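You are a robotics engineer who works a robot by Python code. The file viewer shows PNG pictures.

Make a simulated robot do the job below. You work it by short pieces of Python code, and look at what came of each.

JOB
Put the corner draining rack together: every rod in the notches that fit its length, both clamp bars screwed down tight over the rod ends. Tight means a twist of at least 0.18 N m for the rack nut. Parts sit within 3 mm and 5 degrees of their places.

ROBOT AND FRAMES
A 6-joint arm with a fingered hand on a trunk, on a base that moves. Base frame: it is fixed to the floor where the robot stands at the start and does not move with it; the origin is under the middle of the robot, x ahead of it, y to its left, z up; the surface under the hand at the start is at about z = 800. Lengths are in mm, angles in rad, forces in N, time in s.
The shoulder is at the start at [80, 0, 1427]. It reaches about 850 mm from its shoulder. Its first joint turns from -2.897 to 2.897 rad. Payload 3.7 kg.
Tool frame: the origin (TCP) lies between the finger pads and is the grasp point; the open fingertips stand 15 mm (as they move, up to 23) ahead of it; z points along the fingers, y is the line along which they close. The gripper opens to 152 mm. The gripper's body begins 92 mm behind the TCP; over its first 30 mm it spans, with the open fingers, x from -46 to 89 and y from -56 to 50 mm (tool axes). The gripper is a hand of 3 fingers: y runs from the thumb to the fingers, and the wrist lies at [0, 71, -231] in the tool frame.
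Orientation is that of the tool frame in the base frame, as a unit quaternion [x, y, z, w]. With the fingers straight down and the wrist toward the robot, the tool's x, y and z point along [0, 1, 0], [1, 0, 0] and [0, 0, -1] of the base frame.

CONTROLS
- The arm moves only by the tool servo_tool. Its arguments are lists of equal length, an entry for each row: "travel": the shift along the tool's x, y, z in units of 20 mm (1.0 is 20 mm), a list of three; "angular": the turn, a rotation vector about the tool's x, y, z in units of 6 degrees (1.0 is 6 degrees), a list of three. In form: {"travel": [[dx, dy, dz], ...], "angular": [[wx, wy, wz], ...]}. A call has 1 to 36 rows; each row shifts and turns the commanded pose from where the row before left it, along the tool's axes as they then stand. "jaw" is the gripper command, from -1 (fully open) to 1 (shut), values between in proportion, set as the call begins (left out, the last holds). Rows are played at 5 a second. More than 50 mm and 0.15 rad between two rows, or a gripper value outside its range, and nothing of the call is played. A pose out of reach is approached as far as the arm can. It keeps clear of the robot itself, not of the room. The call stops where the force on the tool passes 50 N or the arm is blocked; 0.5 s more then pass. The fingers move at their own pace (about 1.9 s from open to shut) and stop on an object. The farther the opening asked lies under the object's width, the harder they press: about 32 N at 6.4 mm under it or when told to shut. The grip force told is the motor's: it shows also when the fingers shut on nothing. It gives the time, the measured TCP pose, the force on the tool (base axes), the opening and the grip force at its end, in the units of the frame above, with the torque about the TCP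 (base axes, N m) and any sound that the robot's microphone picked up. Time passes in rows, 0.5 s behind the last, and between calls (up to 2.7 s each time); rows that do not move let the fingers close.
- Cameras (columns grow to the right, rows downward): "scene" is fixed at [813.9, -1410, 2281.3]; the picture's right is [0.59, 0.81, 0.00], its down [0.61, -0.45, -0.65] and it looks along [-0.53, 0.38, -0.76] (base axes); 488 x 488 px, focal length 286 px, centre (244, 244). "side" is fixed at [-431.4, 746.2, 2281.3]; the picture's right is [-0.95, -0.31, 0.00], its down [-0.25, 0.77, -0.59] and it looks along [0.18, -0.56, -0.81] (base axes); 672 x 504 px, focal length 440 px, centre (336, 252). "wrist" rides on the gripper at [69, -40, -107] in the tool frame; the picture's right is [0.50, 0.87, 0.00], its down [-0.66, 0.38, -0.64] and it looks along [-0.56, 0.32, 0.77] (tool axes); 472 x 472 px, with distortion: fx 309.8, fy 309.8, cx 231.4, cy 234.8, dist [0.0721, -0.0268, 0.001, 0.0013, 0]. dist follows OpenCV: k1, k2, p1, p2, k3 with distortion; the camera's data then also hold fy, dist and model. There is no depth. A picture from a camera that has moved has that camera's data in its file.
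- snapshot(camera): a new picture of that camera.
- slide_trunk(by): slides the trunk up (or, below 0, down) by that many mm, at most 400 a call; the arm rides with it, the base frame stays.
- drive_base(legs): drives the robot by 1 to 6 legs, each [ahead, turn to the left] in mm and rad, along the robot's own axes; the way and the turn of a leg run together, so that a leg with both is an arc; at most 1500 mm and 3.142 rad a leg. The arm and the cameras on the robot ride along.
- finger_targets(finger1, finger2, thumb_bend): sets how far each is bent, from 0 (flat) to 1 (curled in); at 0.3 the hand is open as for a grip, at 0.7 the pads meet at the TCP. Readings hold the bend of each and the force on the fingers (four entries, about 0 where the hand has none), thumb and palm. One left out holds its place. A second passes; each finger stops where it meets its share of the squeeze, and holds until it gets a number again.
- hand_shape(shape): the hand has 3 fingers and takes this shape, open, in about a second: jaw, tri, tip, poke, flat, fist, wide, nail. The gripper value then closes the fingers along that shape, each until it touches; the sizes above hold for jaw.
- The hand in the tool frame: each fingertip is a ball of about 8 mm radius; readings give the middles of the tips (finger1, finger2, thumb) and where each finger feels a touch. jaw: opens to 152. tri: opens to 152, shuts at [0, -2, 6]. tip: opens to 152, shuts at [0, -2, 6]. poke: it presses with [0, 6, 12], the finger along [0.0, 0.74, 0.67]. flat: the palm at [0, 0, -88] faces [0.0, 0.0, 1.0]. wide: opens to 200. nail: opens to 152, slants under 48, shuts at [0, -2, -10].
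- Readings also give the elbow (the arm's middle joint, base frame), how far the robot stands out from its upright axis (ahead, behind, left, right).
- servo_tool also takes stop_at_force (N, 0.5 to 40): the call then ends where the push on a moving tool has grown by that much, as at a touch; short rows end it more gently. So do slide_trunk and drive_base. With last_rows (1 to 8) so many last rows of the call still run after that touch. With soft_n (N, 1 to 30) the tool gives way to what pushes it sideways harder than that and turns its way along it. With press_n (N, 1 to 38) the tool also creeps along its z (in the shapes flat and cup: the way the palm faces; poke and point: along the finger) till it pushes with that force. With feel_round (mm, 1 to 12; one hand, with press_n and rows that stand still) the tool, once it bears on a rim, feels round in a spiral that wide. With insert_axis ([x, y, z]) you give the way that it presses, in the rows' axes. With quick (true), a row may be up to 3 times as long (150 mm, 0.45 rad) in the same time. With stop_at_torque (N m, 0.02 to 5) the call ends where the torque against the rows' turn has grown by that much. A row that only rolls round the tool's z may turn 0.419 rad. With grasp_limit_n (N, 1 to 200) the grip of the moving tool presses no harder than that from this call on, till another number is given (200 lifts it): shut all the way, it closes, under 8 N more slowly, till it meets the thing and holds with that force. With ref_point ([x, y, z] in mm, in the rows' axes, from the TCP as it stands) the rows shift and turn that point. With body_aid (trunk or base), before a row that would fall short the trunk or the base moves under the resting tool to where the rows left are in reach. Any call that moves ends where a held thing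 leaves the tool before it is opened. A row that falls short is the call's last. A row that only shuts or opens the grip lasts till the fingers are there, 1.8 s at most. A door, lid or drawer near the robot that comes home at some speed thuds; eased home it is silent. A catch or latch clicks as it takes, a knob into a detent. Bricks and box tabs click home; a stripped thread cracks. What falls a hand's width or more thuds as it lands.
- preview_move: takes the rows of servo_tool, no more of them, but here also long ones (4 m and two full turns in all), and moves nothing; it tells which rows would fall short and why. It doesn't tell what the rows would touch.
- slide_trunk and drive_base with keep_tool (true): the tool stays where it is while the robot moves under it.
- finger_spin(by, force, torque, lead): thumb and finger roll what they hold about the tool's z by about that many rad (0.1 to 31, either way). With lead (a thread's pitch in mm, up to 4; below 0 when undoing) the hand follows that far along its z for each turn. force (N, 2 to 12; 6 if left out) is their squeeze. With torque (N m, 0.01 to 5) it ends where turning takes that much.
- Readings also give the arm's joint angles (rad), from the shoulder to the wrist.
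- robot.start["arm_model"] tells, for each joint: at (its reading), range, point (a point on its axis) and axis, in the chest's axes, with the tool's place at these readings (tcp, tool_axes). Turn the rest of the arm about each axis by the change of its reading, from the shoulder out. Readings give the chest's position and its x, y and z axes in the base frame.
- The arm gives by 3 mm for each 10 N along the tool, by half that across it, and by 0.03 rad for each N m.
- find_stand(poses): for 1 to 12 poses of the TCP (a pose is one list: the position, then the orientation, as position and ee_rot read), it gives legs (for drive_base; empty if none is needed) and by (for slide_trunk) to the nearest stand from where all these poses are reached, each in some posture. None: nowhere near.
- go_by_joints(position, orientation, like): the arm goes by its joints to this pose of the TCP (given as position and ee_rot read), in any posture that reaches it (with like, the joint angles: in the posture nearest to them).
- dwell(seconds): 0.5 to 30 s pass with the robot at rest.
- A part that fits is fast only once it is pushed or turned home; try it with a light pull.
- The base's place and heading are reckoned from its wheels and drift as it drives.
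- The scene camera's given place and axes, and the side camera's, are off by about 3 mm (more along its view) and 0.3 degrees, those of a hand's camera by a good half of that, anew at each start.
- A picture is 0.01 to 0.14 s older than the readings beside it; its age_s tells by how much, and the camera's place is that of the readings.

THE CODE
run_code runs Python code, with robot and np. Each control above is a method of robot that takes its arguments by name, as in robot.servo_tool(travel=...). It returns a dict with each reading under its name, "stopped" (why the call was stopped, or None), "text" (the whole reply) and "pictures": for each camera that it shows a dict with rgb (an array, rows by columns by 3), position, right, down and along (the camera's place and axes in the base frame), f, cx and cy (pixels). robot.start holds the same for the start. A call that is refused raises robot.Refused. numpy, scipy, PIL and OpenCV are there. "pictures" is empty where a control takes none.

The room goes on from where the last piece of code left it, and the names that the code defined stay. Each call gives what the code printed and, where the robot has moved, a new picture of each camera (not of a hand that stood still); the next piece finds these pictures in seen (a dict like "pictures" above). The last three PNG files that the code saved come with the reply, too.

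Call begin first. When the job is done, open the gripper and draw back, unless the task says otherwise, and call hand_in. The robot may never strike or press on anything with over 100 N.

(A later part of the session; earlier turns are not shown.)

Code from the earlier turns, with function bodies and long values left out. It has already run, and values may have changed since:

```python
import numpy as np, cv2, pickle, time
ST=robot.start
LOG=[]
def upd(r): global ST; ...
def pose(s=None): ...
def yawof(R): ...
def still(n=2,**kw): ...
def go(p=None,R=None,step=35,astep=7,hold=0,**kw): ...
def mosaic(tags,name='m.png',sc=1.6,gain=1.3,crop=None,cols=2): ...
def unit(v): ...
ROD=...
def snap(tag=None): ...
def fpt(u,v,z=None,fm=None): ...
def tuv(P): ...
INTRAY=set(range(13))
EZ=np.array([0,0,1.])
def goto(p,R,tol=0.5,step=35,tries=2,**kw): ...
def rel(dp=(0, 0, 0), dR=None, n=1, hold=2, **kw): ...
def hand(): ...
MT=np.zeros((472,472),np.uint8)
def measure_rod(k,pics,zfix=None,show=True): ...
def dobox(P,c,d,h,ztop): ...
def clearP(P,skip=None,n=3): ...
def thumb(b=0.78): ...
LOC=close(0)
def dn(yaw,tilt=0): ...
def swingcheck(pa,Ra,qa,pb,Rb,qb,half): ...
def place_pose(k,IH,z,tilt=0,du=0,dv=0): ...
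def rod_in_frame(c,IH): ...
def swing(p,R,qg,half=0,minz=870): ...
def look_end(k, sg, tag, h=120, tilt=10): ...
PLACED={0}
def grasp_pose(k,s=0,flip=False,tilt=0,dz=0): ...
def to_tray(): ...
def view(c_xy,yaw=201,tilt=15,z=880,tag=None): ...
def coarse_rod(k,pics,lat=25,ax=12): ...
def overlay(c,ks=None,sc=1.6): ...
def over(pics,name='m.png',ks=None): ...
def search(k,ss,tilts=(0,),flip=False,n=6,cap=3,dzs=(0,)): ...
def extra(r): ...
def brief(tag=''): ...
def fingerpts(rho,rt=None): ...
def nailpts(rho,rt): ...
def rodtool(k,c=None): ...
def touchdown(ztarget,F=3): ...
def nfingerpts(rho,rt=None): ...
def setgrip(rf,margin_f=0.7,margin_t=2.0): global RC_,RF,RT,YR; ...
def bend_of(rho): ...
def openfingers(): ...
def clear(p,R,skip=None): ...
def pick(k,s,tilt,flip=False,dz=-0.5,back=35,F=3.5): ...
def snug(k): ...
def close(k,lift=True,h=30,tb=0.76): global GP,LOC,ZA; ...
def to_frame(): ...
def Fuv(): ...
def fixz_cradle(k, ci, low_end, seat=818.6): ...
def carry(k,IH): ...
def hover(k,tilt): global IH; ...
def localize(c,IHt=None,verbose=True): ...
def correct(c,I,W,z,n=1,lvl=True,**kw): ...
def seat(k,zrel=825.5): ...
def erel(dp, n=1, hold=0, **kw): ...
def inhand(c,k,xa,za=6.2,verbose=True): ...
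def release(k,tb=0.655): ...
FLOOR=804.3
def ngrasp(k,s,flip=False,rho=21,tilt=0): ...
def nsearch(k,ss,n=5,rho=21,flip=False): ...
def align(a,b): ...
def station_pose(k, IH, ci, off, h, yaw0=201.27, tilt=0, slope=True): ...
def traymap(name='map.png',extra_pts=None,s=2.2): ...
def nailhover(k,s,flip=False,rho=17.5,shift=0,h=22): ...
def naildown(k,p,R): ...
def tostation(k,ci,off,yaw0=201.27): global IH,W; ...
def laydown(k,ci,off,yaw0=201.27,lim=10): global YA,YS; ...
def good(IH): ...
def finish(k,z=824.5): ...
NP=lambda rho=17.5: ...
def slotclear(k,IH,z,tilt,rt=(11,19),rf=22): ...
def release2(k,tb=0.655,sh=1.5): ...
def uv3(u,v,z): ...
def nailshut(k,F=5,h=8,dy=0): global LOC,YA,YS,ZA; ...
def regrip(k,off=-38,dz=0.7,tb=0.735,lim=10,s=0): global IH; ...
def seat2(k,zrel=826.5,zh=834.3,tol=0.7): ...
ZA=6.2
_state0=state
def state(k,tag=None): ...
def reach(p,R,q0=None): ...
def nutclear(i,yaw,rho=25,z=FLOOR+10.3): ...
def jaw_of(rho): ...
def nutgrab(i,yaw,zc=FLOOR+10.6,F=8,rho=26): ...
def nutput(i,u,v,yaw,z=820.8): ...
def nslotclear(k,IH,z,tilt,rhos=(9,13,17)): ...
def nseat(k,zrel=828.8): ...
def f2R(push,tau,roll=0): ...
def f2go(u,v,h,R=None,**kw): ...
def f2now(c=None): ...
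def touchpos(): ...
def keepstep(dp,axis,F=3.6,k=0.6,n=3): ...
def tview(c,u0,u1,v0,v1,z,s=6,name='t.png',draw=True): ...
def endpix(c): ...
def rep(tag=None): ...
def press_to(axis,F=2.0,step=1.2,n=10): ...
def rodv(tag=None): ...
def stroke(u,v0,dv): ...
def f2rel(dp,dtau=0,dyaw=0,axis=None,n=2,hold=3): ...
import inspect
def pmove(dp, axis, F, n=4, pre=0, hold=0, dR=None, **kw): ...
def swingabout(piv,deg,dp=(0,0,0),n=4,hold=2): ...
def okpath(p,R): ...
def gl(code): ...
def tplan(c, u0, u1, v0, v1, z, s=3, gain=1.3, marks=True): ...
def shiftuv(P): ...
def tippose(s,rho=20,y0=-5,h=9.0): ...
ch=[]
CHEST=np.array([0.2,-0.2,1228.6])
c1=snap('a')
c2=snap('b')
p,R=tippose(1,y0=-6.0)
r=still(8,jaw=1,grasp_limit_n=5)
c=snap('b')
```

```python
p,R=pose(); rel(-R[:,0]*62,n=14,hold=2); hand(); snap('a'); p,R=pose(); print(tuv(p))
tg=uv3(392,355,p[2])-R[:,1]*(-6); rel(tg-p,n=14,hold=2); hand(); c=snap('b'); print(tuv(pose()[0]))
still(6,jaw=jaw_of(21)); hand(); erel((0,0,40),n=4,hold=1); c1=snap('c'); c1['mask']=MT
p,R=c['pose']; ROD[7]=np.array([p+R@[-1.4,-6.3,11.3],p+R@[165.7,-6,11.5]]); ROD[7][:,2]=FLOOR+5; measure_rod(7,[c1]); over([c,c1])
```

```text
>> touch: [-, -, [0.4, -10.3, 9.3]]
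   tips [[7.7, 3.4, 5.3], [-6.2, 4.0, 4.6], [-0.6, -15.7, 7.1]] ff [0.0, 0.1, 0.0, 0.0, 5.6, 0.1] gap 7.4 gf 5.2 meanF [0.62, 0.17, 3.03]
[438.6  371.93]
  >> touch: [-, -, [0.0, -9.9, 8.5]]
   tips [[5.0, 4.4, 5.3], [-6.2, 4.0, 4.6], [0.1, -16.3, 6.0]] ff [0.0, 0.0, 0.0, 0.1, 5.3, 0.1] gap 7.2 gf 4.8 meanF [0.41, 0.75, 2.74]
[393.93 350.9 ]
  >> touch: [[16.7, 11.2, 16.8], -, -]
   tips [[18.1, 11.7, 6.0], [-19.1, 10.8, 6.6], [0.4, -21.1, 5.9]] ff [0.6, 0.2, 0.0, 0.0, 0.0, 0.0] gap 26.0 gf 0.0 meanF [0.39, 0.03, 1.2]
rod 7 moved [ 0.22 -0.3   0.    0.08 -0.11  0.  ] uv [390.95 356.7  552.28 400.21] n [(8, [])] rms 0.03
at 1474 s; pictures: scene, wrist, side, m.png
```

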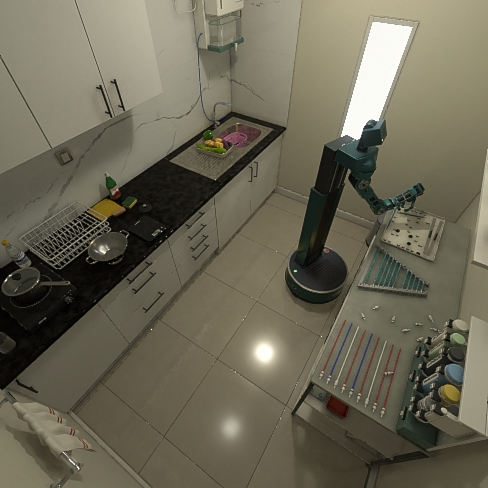

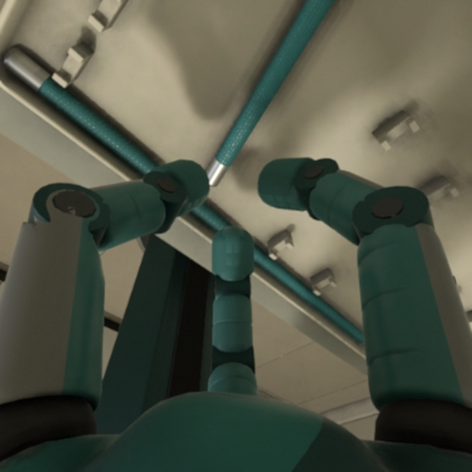

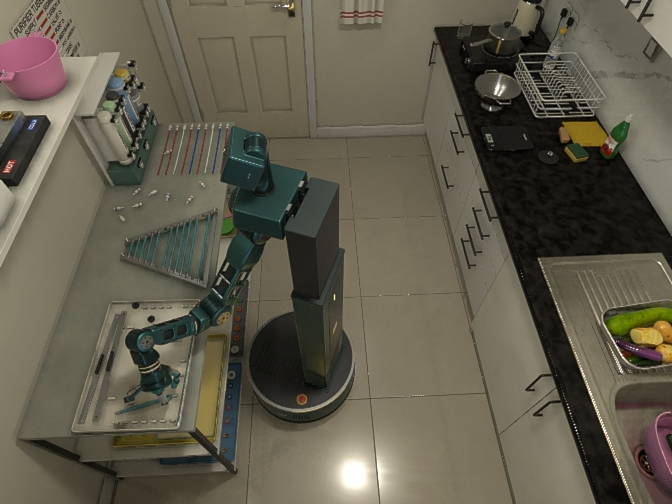

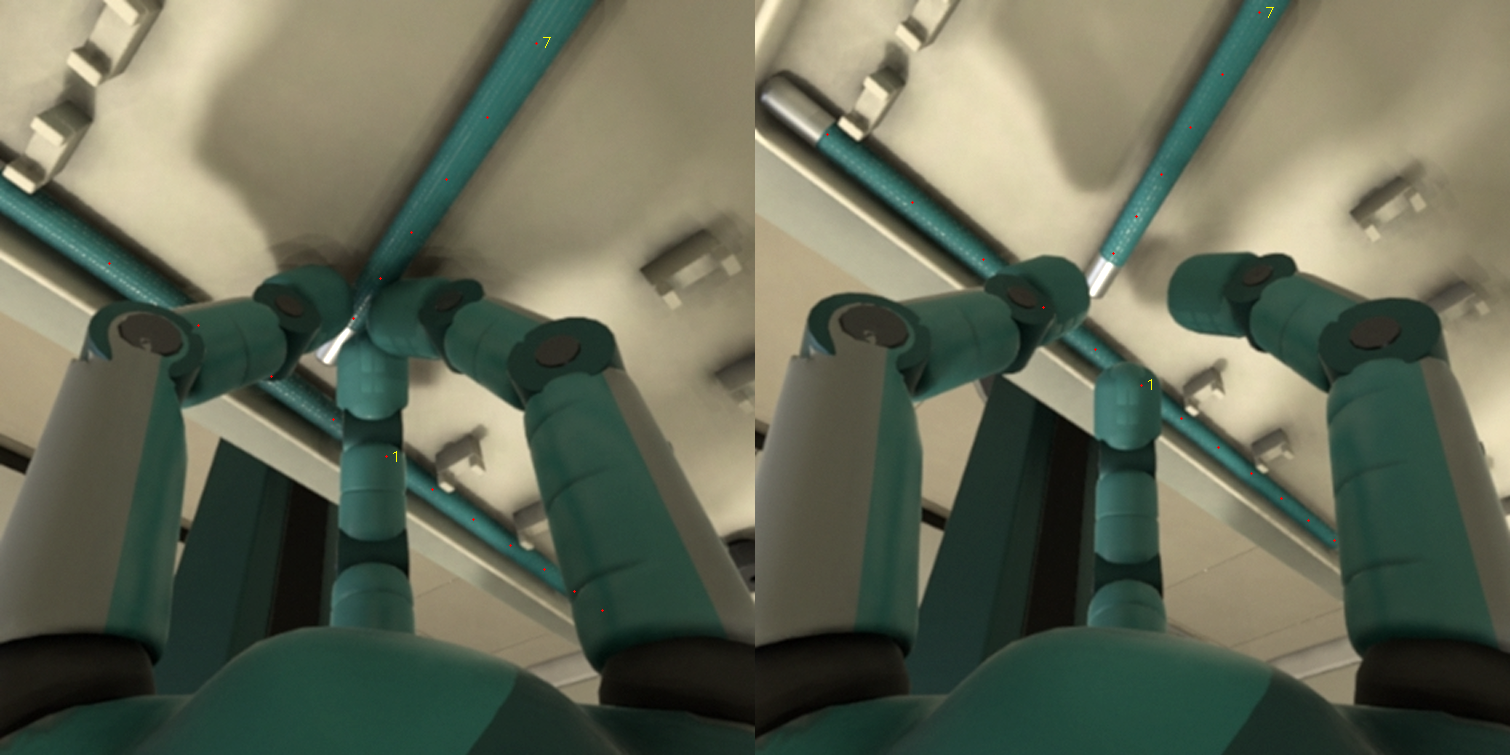

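```python
p,R=ngrasp(7,0,False,18); print(yawof(R),reach(p,R),clearP(np.vstack([nfingerpts(r_) for r_ in (18,13)])@R.T+p,7))
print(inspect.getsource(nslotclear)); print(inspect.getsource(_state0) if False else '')
erel((0,0,20),n=1,hold=0)
p,R=nailhover(7,0,rho=18)
```

```text
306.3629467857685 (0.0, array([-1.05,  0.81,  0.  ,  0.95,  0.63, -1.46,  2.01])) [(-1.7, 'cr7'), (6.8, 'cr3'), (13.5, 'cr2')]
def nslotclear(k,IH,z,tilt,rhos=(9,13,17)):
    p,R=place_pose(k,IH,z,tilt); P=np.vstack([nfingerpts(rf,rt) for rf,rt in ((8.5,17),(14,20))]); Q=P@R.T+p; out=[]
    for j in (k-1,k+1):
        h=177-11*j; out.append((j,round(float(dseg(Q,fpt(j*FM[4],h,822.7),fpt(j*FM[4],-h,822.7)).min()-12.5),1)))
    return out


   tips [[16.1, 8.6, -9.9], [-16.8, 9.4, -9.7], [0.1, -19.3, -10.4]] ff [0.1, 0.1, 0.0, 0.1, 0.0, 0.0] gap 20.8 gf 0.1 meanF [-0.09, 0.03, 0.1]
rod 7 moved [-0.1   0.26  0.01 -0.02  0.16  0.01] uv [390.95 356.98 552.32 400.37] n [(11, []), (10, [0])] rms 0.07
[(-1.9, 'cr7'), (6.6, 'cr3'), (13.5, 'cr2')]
at 1483 s; pictures: scene, wrist, side, m.png
```

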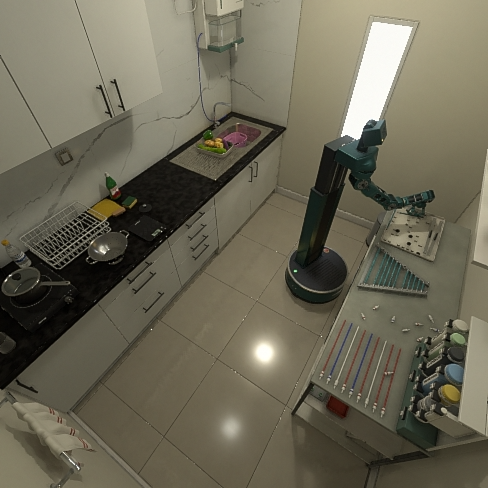

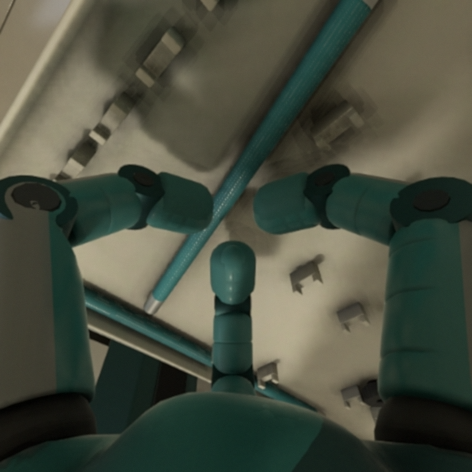

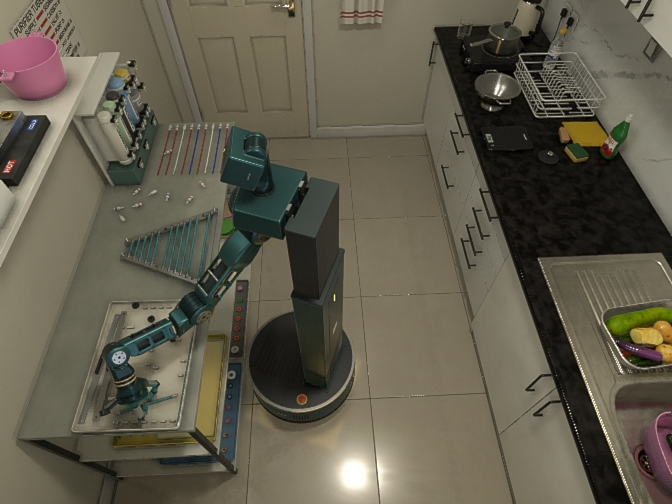

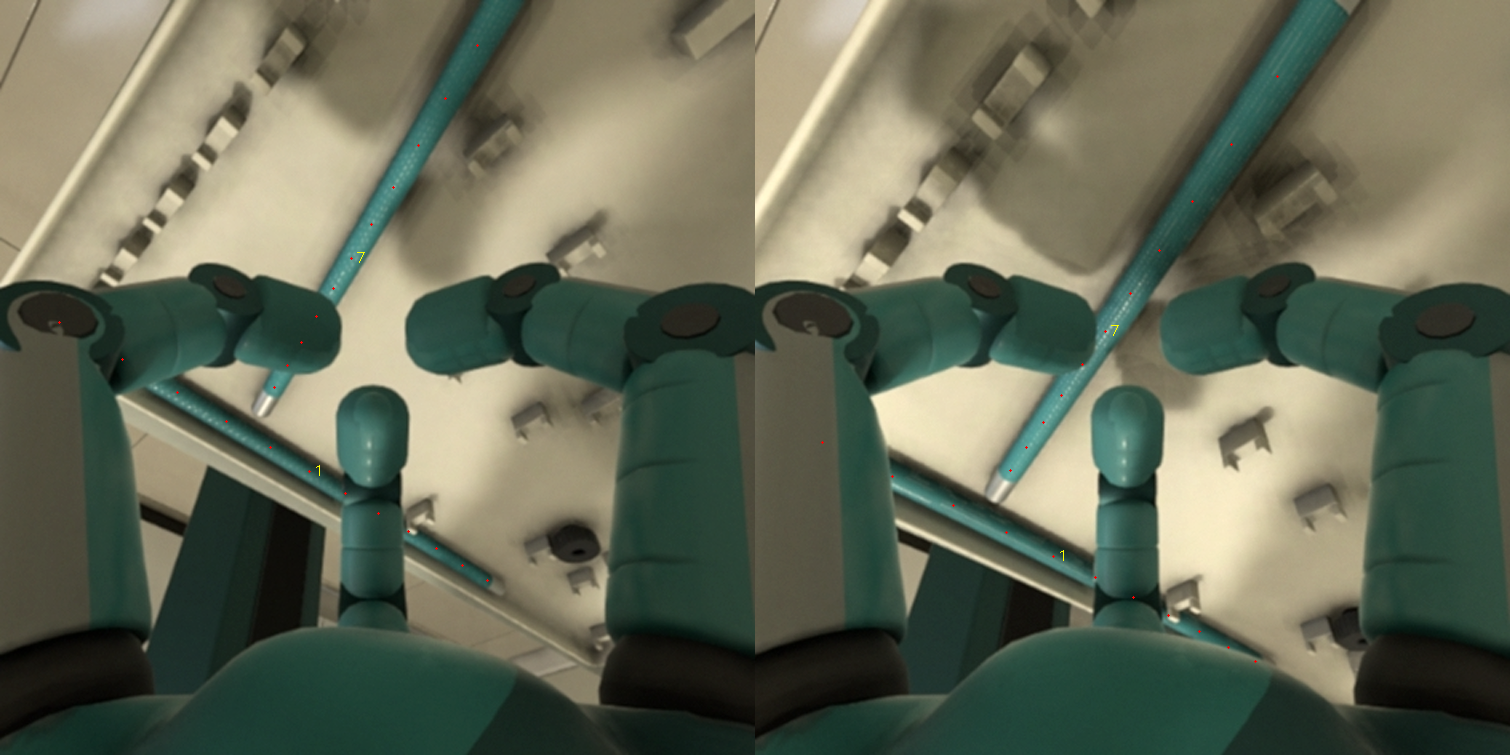

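```python
p,R=ngrasp(7,-4,False,18); print(clearP(np.vstack([nfingerpts(r_) for r_ in (18,13)])@R.T+p,7))
naildown(7,p,R); IH=nailshut(7); print(IH); mosaic(['a','b'],sc=1.5)
```

```text
[(1.4, 'cr7'), (7.5, 'cr3'), (11.5, 'cr2')]
[-79.49  -5.3    1.46  87.61  -5.13   1.59]
 t1486 p [301.2 518.  803.4] yaw 306.4 tilt 0.1 F [-0.4, -0.7, 0.8] T [-0.03, 0.02, 0.01] gap 20.8 gf 0.0 q [-1.05  0.79  0.    0.99  0.63 -1.48  2.03] 
  >> touch: [[15.9, 8.2, -2.2], [-16.1, 9.1, -2.1], -]
  >> touch: [[15.9, 8.2, -2.2], [-16.1, 9.1, -2.1], -]
   tips [[16.1, 8.6, -9.9], [-16.8, 9.4, -9.7], [0.1, -19.3, -10.4]] ff [2.2, 0.7, 0.0, 0.0, 0.1, 0.1] gap 20.8 gf 0.1 meanF [-0.44, -0.97, 2.15]
pose z 802.6145752051985 rod [-80.15  -4.17  -7.13  86.94  -4.31  -6.22]
  >> touch: [[3.7, 1.0, -6.8], [-3.6, 1.3, -6.4], [0.1, -11.3, -7.1]]
   tips [[6.2, 3.4, -11.6], [-7.5, 3.8, -10.3], [0.2, -17.1, -9.9]] ff [7.5, 6.6, 0.0, 0.1, 7.9, 0.0] gap 9.5 gf 5.0 meanF [0.31, -0.37, 2.86]
pose z 802.2880513908608 [-79.56  -4.12  -7.16  87.54  -3.96  -6.85]
inhand [-79.59  -7.48  -7.75] [87.5  -6.99 -5.55] n 13 [0] res [-0.03 -0.   -0.06 -0.28  0.44  0.44  0.06]
  >> touch: [[3.6, 1.3, -6.2], [-2.5, 2.6, -5.8], [0.3, -12.0, -8.1]]
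   tips [[6.2, 3.4, -11.6], [-7.5, 3.8, -10.3], [0.2, -17.1, -9.9]] ff [6.9, 5.9, 0.1, 0.0, 6.0, 0.0] gap 9.3 gf 5.0 meanF [-0.15, 0.11, -0.47]
inhand [-79.57  -7.32  -6.99] [87.53 -7.73 -6.07] n 13 [0] res [-0.01 -0.   -0.02 -0.07  0.05  0.18 -0.05]
[[-79.57  -7.32  -6.99]
 [ 87.53  -7.73  -6.07]]
at 1490 s; pictures: scene, wrist, side, m.png
```

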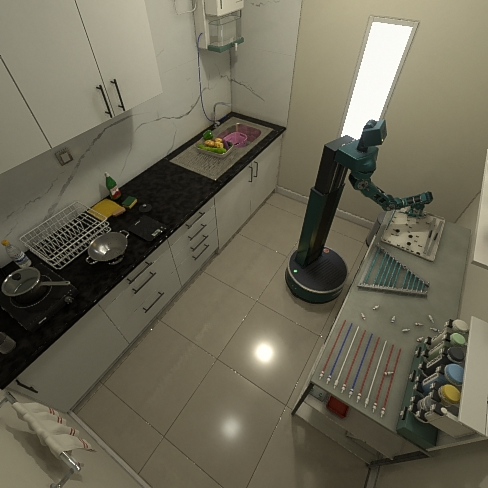

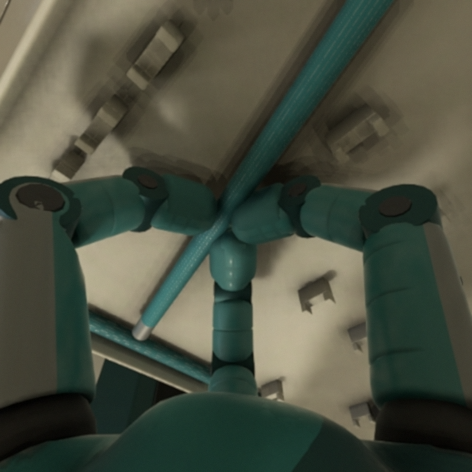

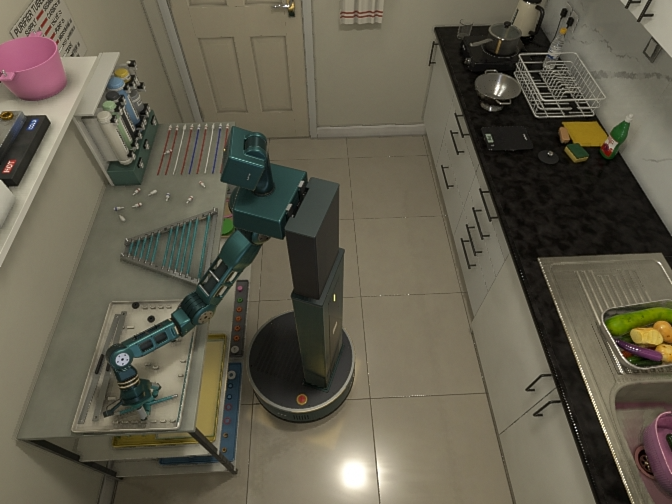

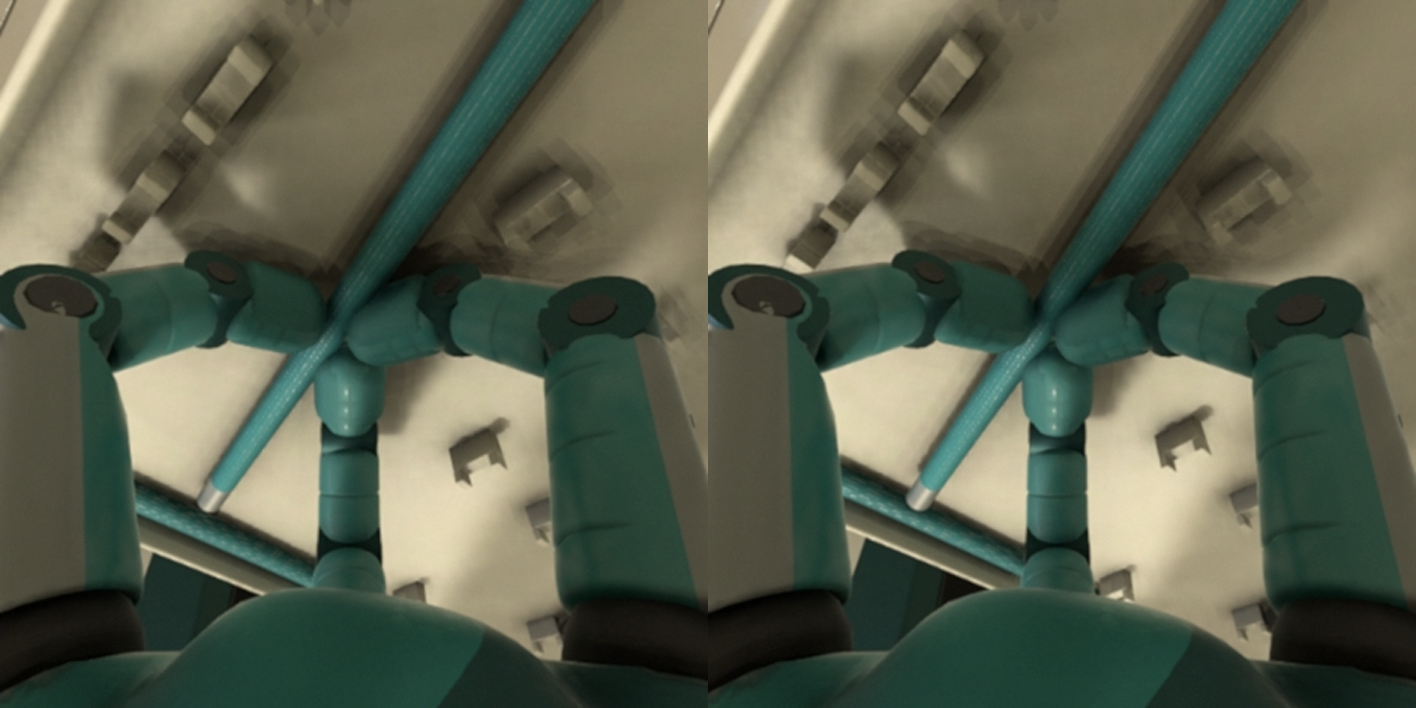

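```python
rel((0,0,32),n=4,hold=1); c=snap('a'); IH=inhand(c,7,LOC[0,0],ZA); hand()
INTRAY.remove(7) if 7 in INTRAY else None
rel((0,0,45),n=3,hold=0)
p,R=place_pose(7,IH,880,1.5)
for pp,yw in ((uv3(490,200,885),275),(uv3(510,-30,885),238)):
    print(reach(pp,dn(yw,0))); go(pp,dn(yw,0),step=25,astep=5)
goto(p,R,step=25,tries=1); c=snap('b'); IH=inhand(c,7,LOC[0,0],ZA); hand(); brief(); print(ST['elbow'])
print(nslotclear(7,IH,828.8,1.5))
p,R=place_pose(7,IH,862,1.5); goto(p,R,tries=1); c,I,W=state(7,'c'); mosaic(['a','b','c'],sc=1.2,cols=3)
```

```text
>> touch: [[2.4, 1.6, -6.4], [-3.0, 1.7, -6.5], [0.6, -10.2, -8.2]]
inhand [-79.57  -7.09  -7.  ] [87.53 -7.85 -6.09] n 11 [0] res [-0.01 -0.   -0.02 -0.1   0.14  0.18 -0.09]
   tips [[6.2, 3.4, -11.6], [-7.5, 3.8, -10.3], [0.2, -17.1, -9.9]] ff [6.8, 5.9, 0.0, 0.1, 6.0, 0.1] gap 9.2 gf 5.4 meanF [-0.15, 0.11, -0.47]
  >> touch: [[2.6, 0.8, -6.1], [-2.9, 2.1, -6.6], [0.3, -11.7, -7.4]]
(0.0, array([-0.76,  0.57,  0.  ,  1.76,  0.54, -1.81,  2.52]))
  >> touch: [[3.2, 1.6, -6.1], [-2.5, 2.2, -6.0], [0.0, -10.9, -8.1]]
(0.0, array([-0.26,  0.47,  0.  ,  1.97,  0.48, -1.85,  2.66]))
  >> touch: [[2.3, 0.6, -6.7], [-3.5, 2.8, -6.4], [-0.3, -10.9, -7.5]]
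inhand [-79.56  -6.89  -6.72] [87.53 -8.39 -6.25] n 5 [0] res [-0.   -0.   -0.01  0.01 -0.08  0.09 -0.18]
   tips [[6.2, 3.4, -11.6], [-7.5, 3.8, -10.3], [0.2, -17.1, -9.9]] ff [6.9, 6.0, 0.0, 0.0, 5.8, 0.0] gap 9.2 gf 5.0 meanF [0.18, -0.33, -0.44]
 t1499 p [581.5 -48.6 870.6] yaw 200.9 tilt 1.5 F [0.1, -0.4, -0.5] T [0.04, 0.02, -0.03] gap 9.2 gf 5.0 q [ 0.17  0.57  0.    1.7   0.34 -1.61  2.73] 
[291.0, -35.2, 957.1]
[(6, -0.6), (8, -0.3)]
  loc n 3 0 dp [ 0.45 -0.03 -0.04 -0.   -0.   -0.02] rms 0.69
  rod ends u [1.1  1.54] v mid 0.56 z [861.47 861.76] inhand [-6.95 -6.74 -8.08 -6.31]
at 1500 s; pictures: scene, wrist, side, m.png
```

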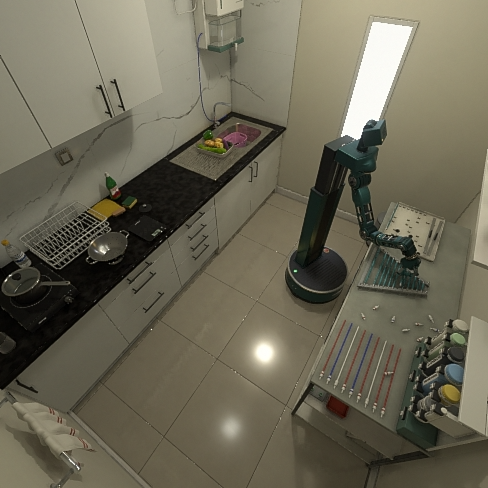

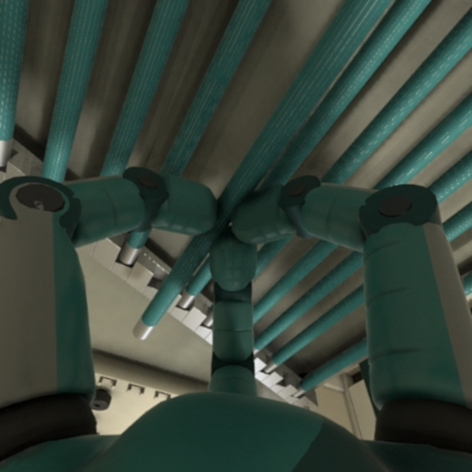

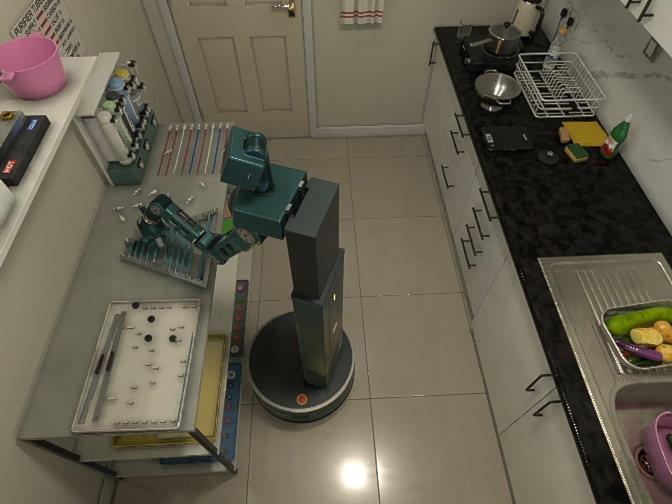

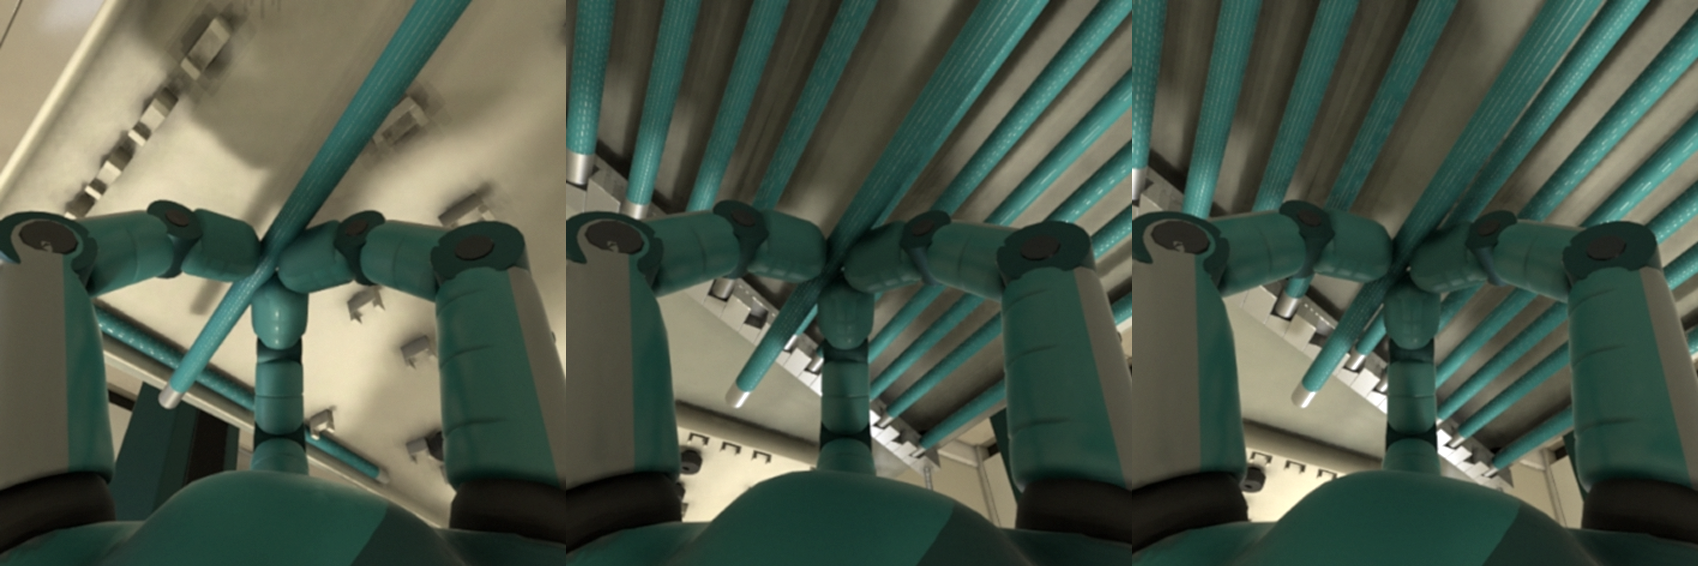

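```python
VB=0.5
p,R=place_pose(7,I,840,1.5,du=-1); goto(p,R,step=10,tries=1)
ok=nseat(7); print(ok); mosaic(['p0','p1'],sc=2)
```

```text
rod ends u [-0.75 -0.29] v mid 0.78 z [841.02 840.06] inhand [-6.91 -6.68 -8.14 -6.35]
  >> touch: [[3.1, 0.9, -5.4], [-2.7, 1.6, -6.8], [0.9, -12.5, -7.9]]
  rod ends u [ 0.06 -0.7 ] v mid 0.41 z [834.23 834.63] inhand [-6.81 -6.71 -8.15 -6.36]
  >> touch: [[2.0, 1.4, -5.5], [-3.1, 1.4, -5.9], [-0.2, -12.1, -8.2]]
  rod ends u [ 0.2  -0.13] v mid 0.45 z [832.67 826.83] inhand [-7.31 -9.76 -7.74 -3.44]
   tips [[6.8, 4.2, -9.6], [-7.5, 3.8, -10.3], [0.2, -17.1, -9.9]] ff [8.9, 7.4, 0.0, 0.1, 5.9, 0.1] gap 9.2 gf 5.1 meanF [0.26, -0.09, 2.09]
False
at 1503 s; pictures: scene, wrist, side, m.png
```

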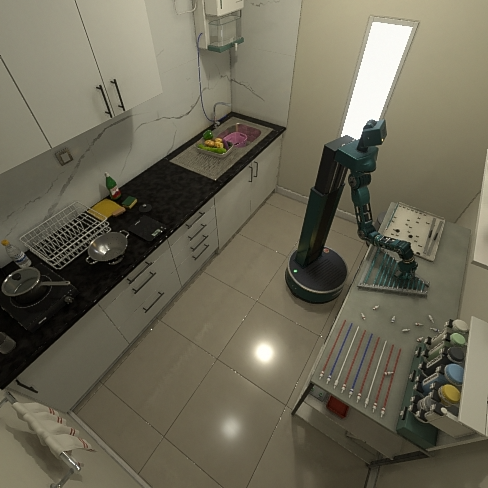

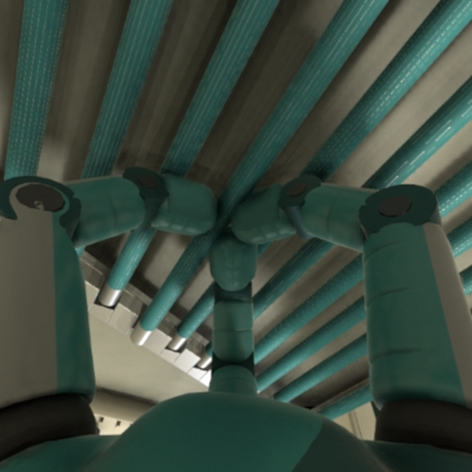

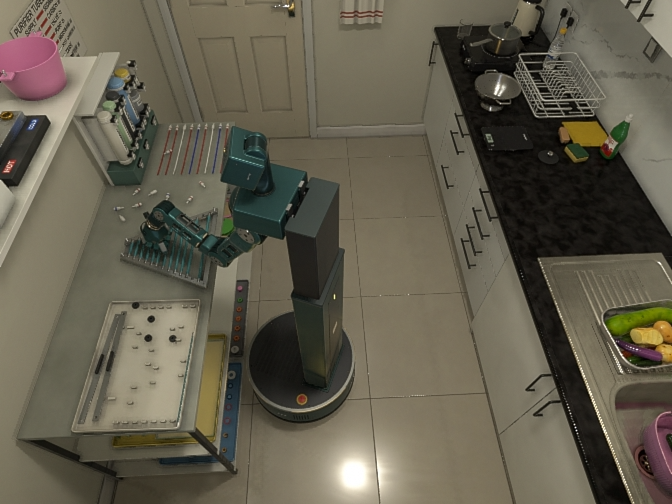

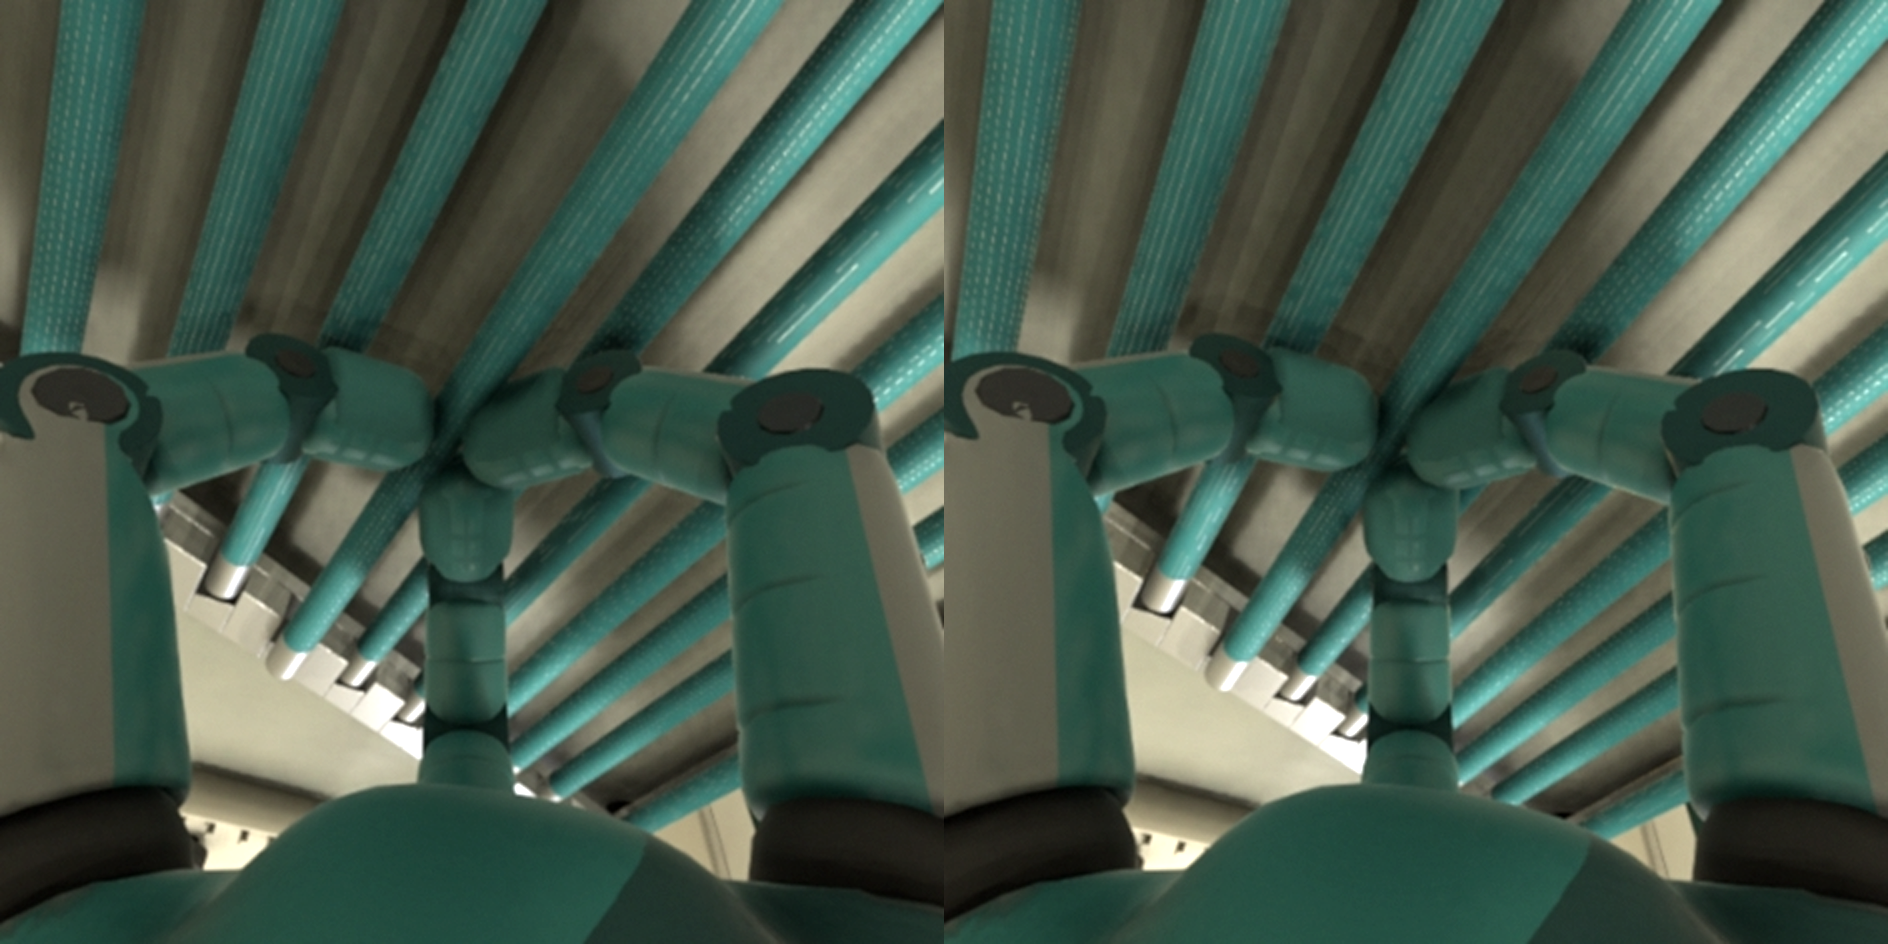

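```python
VB=0.2
fv=unit(fpt(0,1,0)-fpt(0,0,0))
rel(-fv*1.3,n=2,hold=3); c,I,W=state(7,'p0'); hand(); mosaic(['p0'],sc=2,cols=1)
```

```text
>> touch: [[2.6, 0.5, -4.9], [-3.3, 1.6, -6.2], [0.3, -12.0, -7.9]]
  rod ends u [-0.75  0.13] v mid 0.08 z [831.77 826.52] inhand [-6.74 -9.42 -8.37 -3.74]
   tips [[6.8, 4.2, -9.6], [-7.5, 3.8, -10.3], [0.2, -17.1, -9.9]] ff [8.7, 7.9, 0.1, 0.1, 5.8, 0.0] gap 9.2 gf 4.5 meanF [-0.5, 0.57, 2.48]
at 1504 s; pictures: scene, wrist, side, m.png
```

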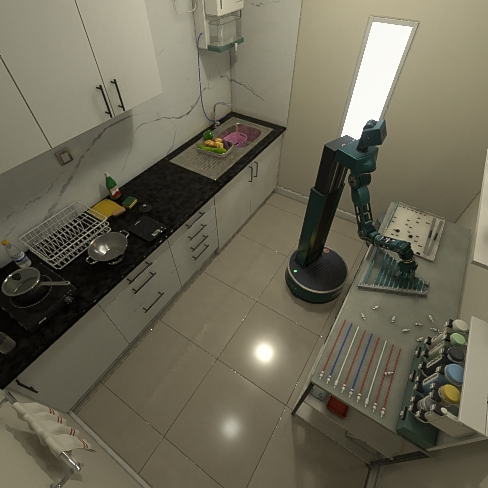

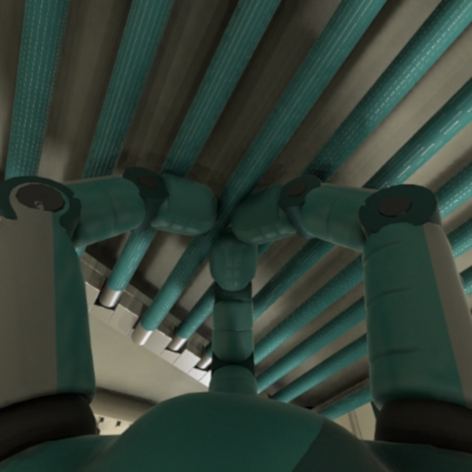

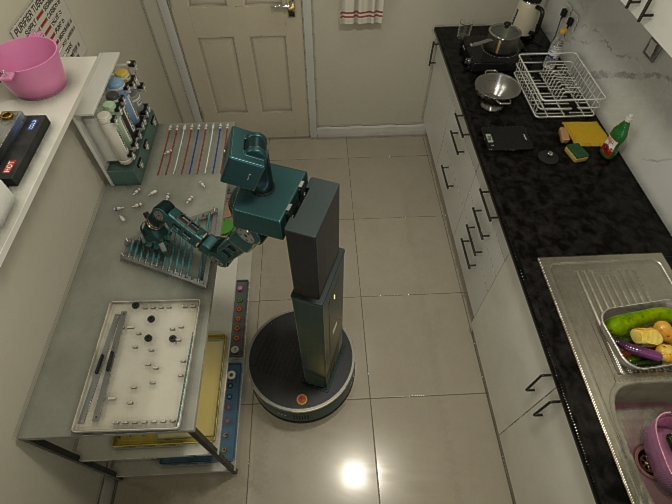

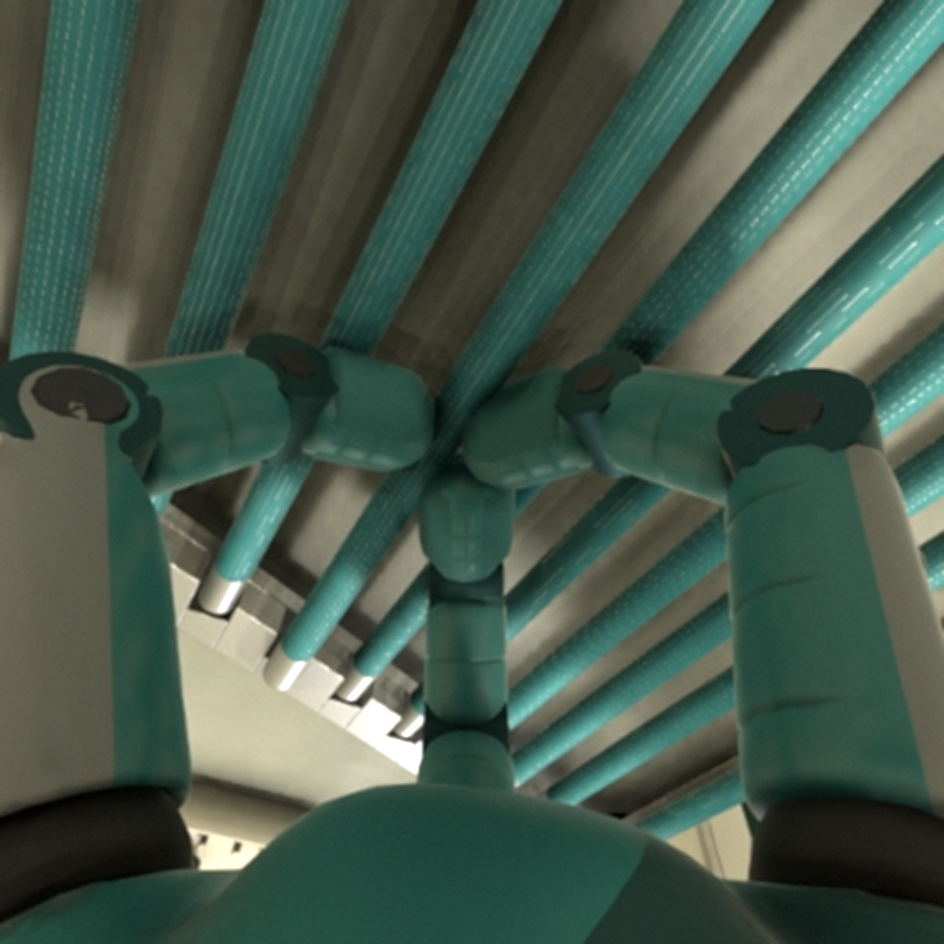

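```python
rel(-fv*1.2+EZ*0.5,n=2,hold=3); c,I,W=state(7,'p0'); hand(); mosaic(['p0'],sc=5,cols=1,crop=(70,250,230,410))
```

```text
>> touch: [[2.5, 1.0, -4.8], [-4.1, 2.2, -6.4], [0.2, -11.5, -8.3]]
  rod ends u [0.16 0.63] v mid -1.52 z [830.7  829.51] inhand [-6.87 -7.34 -8.16 -5.75]
   tips [[6.8, 4.2, -9.6], [-7.5, 3.8, -10.3], [0.2, -17.1, -9.9]] ff [7.1, 6.7, 0.1, 0.1, 5.8, 0.0] gap 9.2 gf 4.8 meanF [-0.15, 0.47, 0.65]
at 1505 s; pictures: scene, wrist, side, m.png
```

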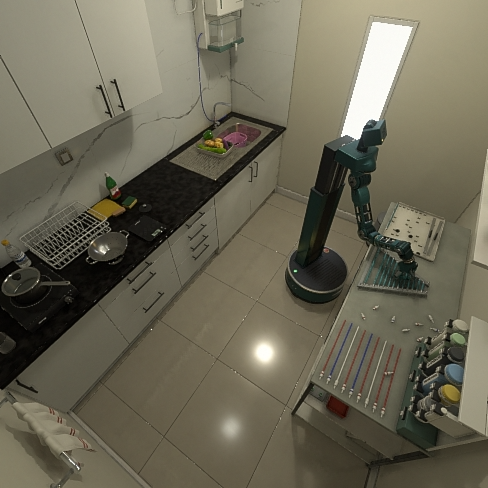

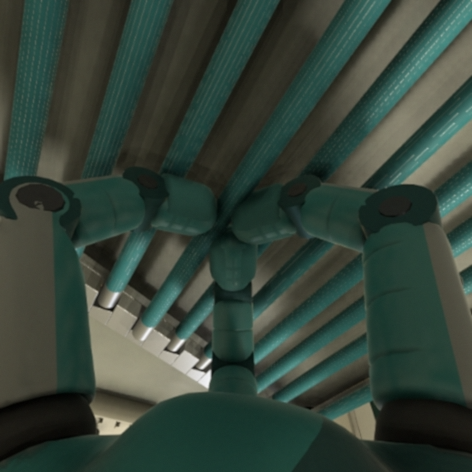

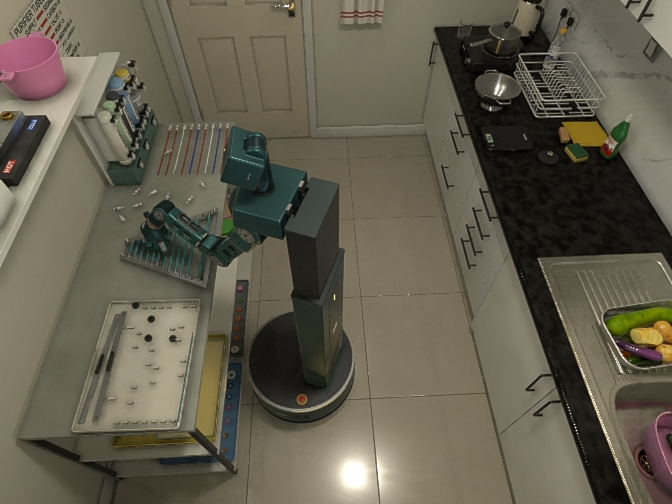

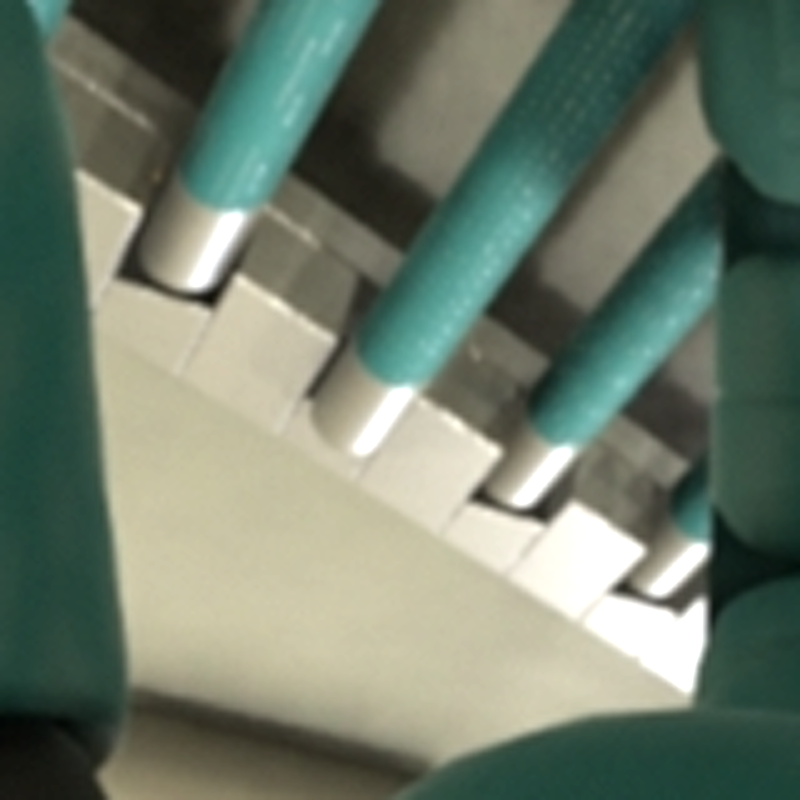

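```python
rel(-EZ*1.3+fv*0.2,n=2,hold=3,stop_at_force=3); c,I,W=state(7,'p0'); hand()
assert W[:,2].max()<830.6
r=still(4,jaw=0.78); extra(r); hand(); snap('p1'); erel((0,0,10),n=2,hold=0); erel((0,0,45),n=3,hold=1); snap('p2')
PLACED.append(7) if isinstance(PLACED,list) else PLACED.add(7)
upd(robot.hand_shape(shape='tip')); c,p=look_end(7,1,'a'); c,p=look_end(7,-1,'b'); mosaic(['p1','p2','a','b'],sc=1.6)
```

```text
>> touch: [[2.7, 0.8, -4.9], [-3.5, 2.4, -7.0], [-0.9, -12.3, -8.0]]
  rod ends u [0.08 0.47] v mid -1.43 z [830.38 829.17] inhand [-6.9  -7.32 -8.1  -5.78]
   tips [[6.8, 4.2, -9.6], [-7.5, 3.8, -10.3], [0.2, -17.1, -9.9]] ff [8.0, 8.1, 0.1, 0.0, 5.8, 0.1] gap 9.2 gf 4.9 meanF [-0.03, -0.26, 2.21]
  >> touch: [[21.5, 17.4, -3.3], [-23.1, 18.0, -5.5], -]
  >> touch: [[21.5, 17.4, -3.3], [-23.1, 18.0, -5.5], -]
   tips [[15.1, 9.2, -8.6], [-15.4, 9.6, -8.5], [0.2, -17.1, -9.9]] ff [2.9, 2.2, 0.0, 0.0, 0.0, 0.0] gap 17.2 gf 0.0 meanF [1.21, 0.33, 3.01]
at 1514 s; pictures: scene, wrist, side, m.png
```

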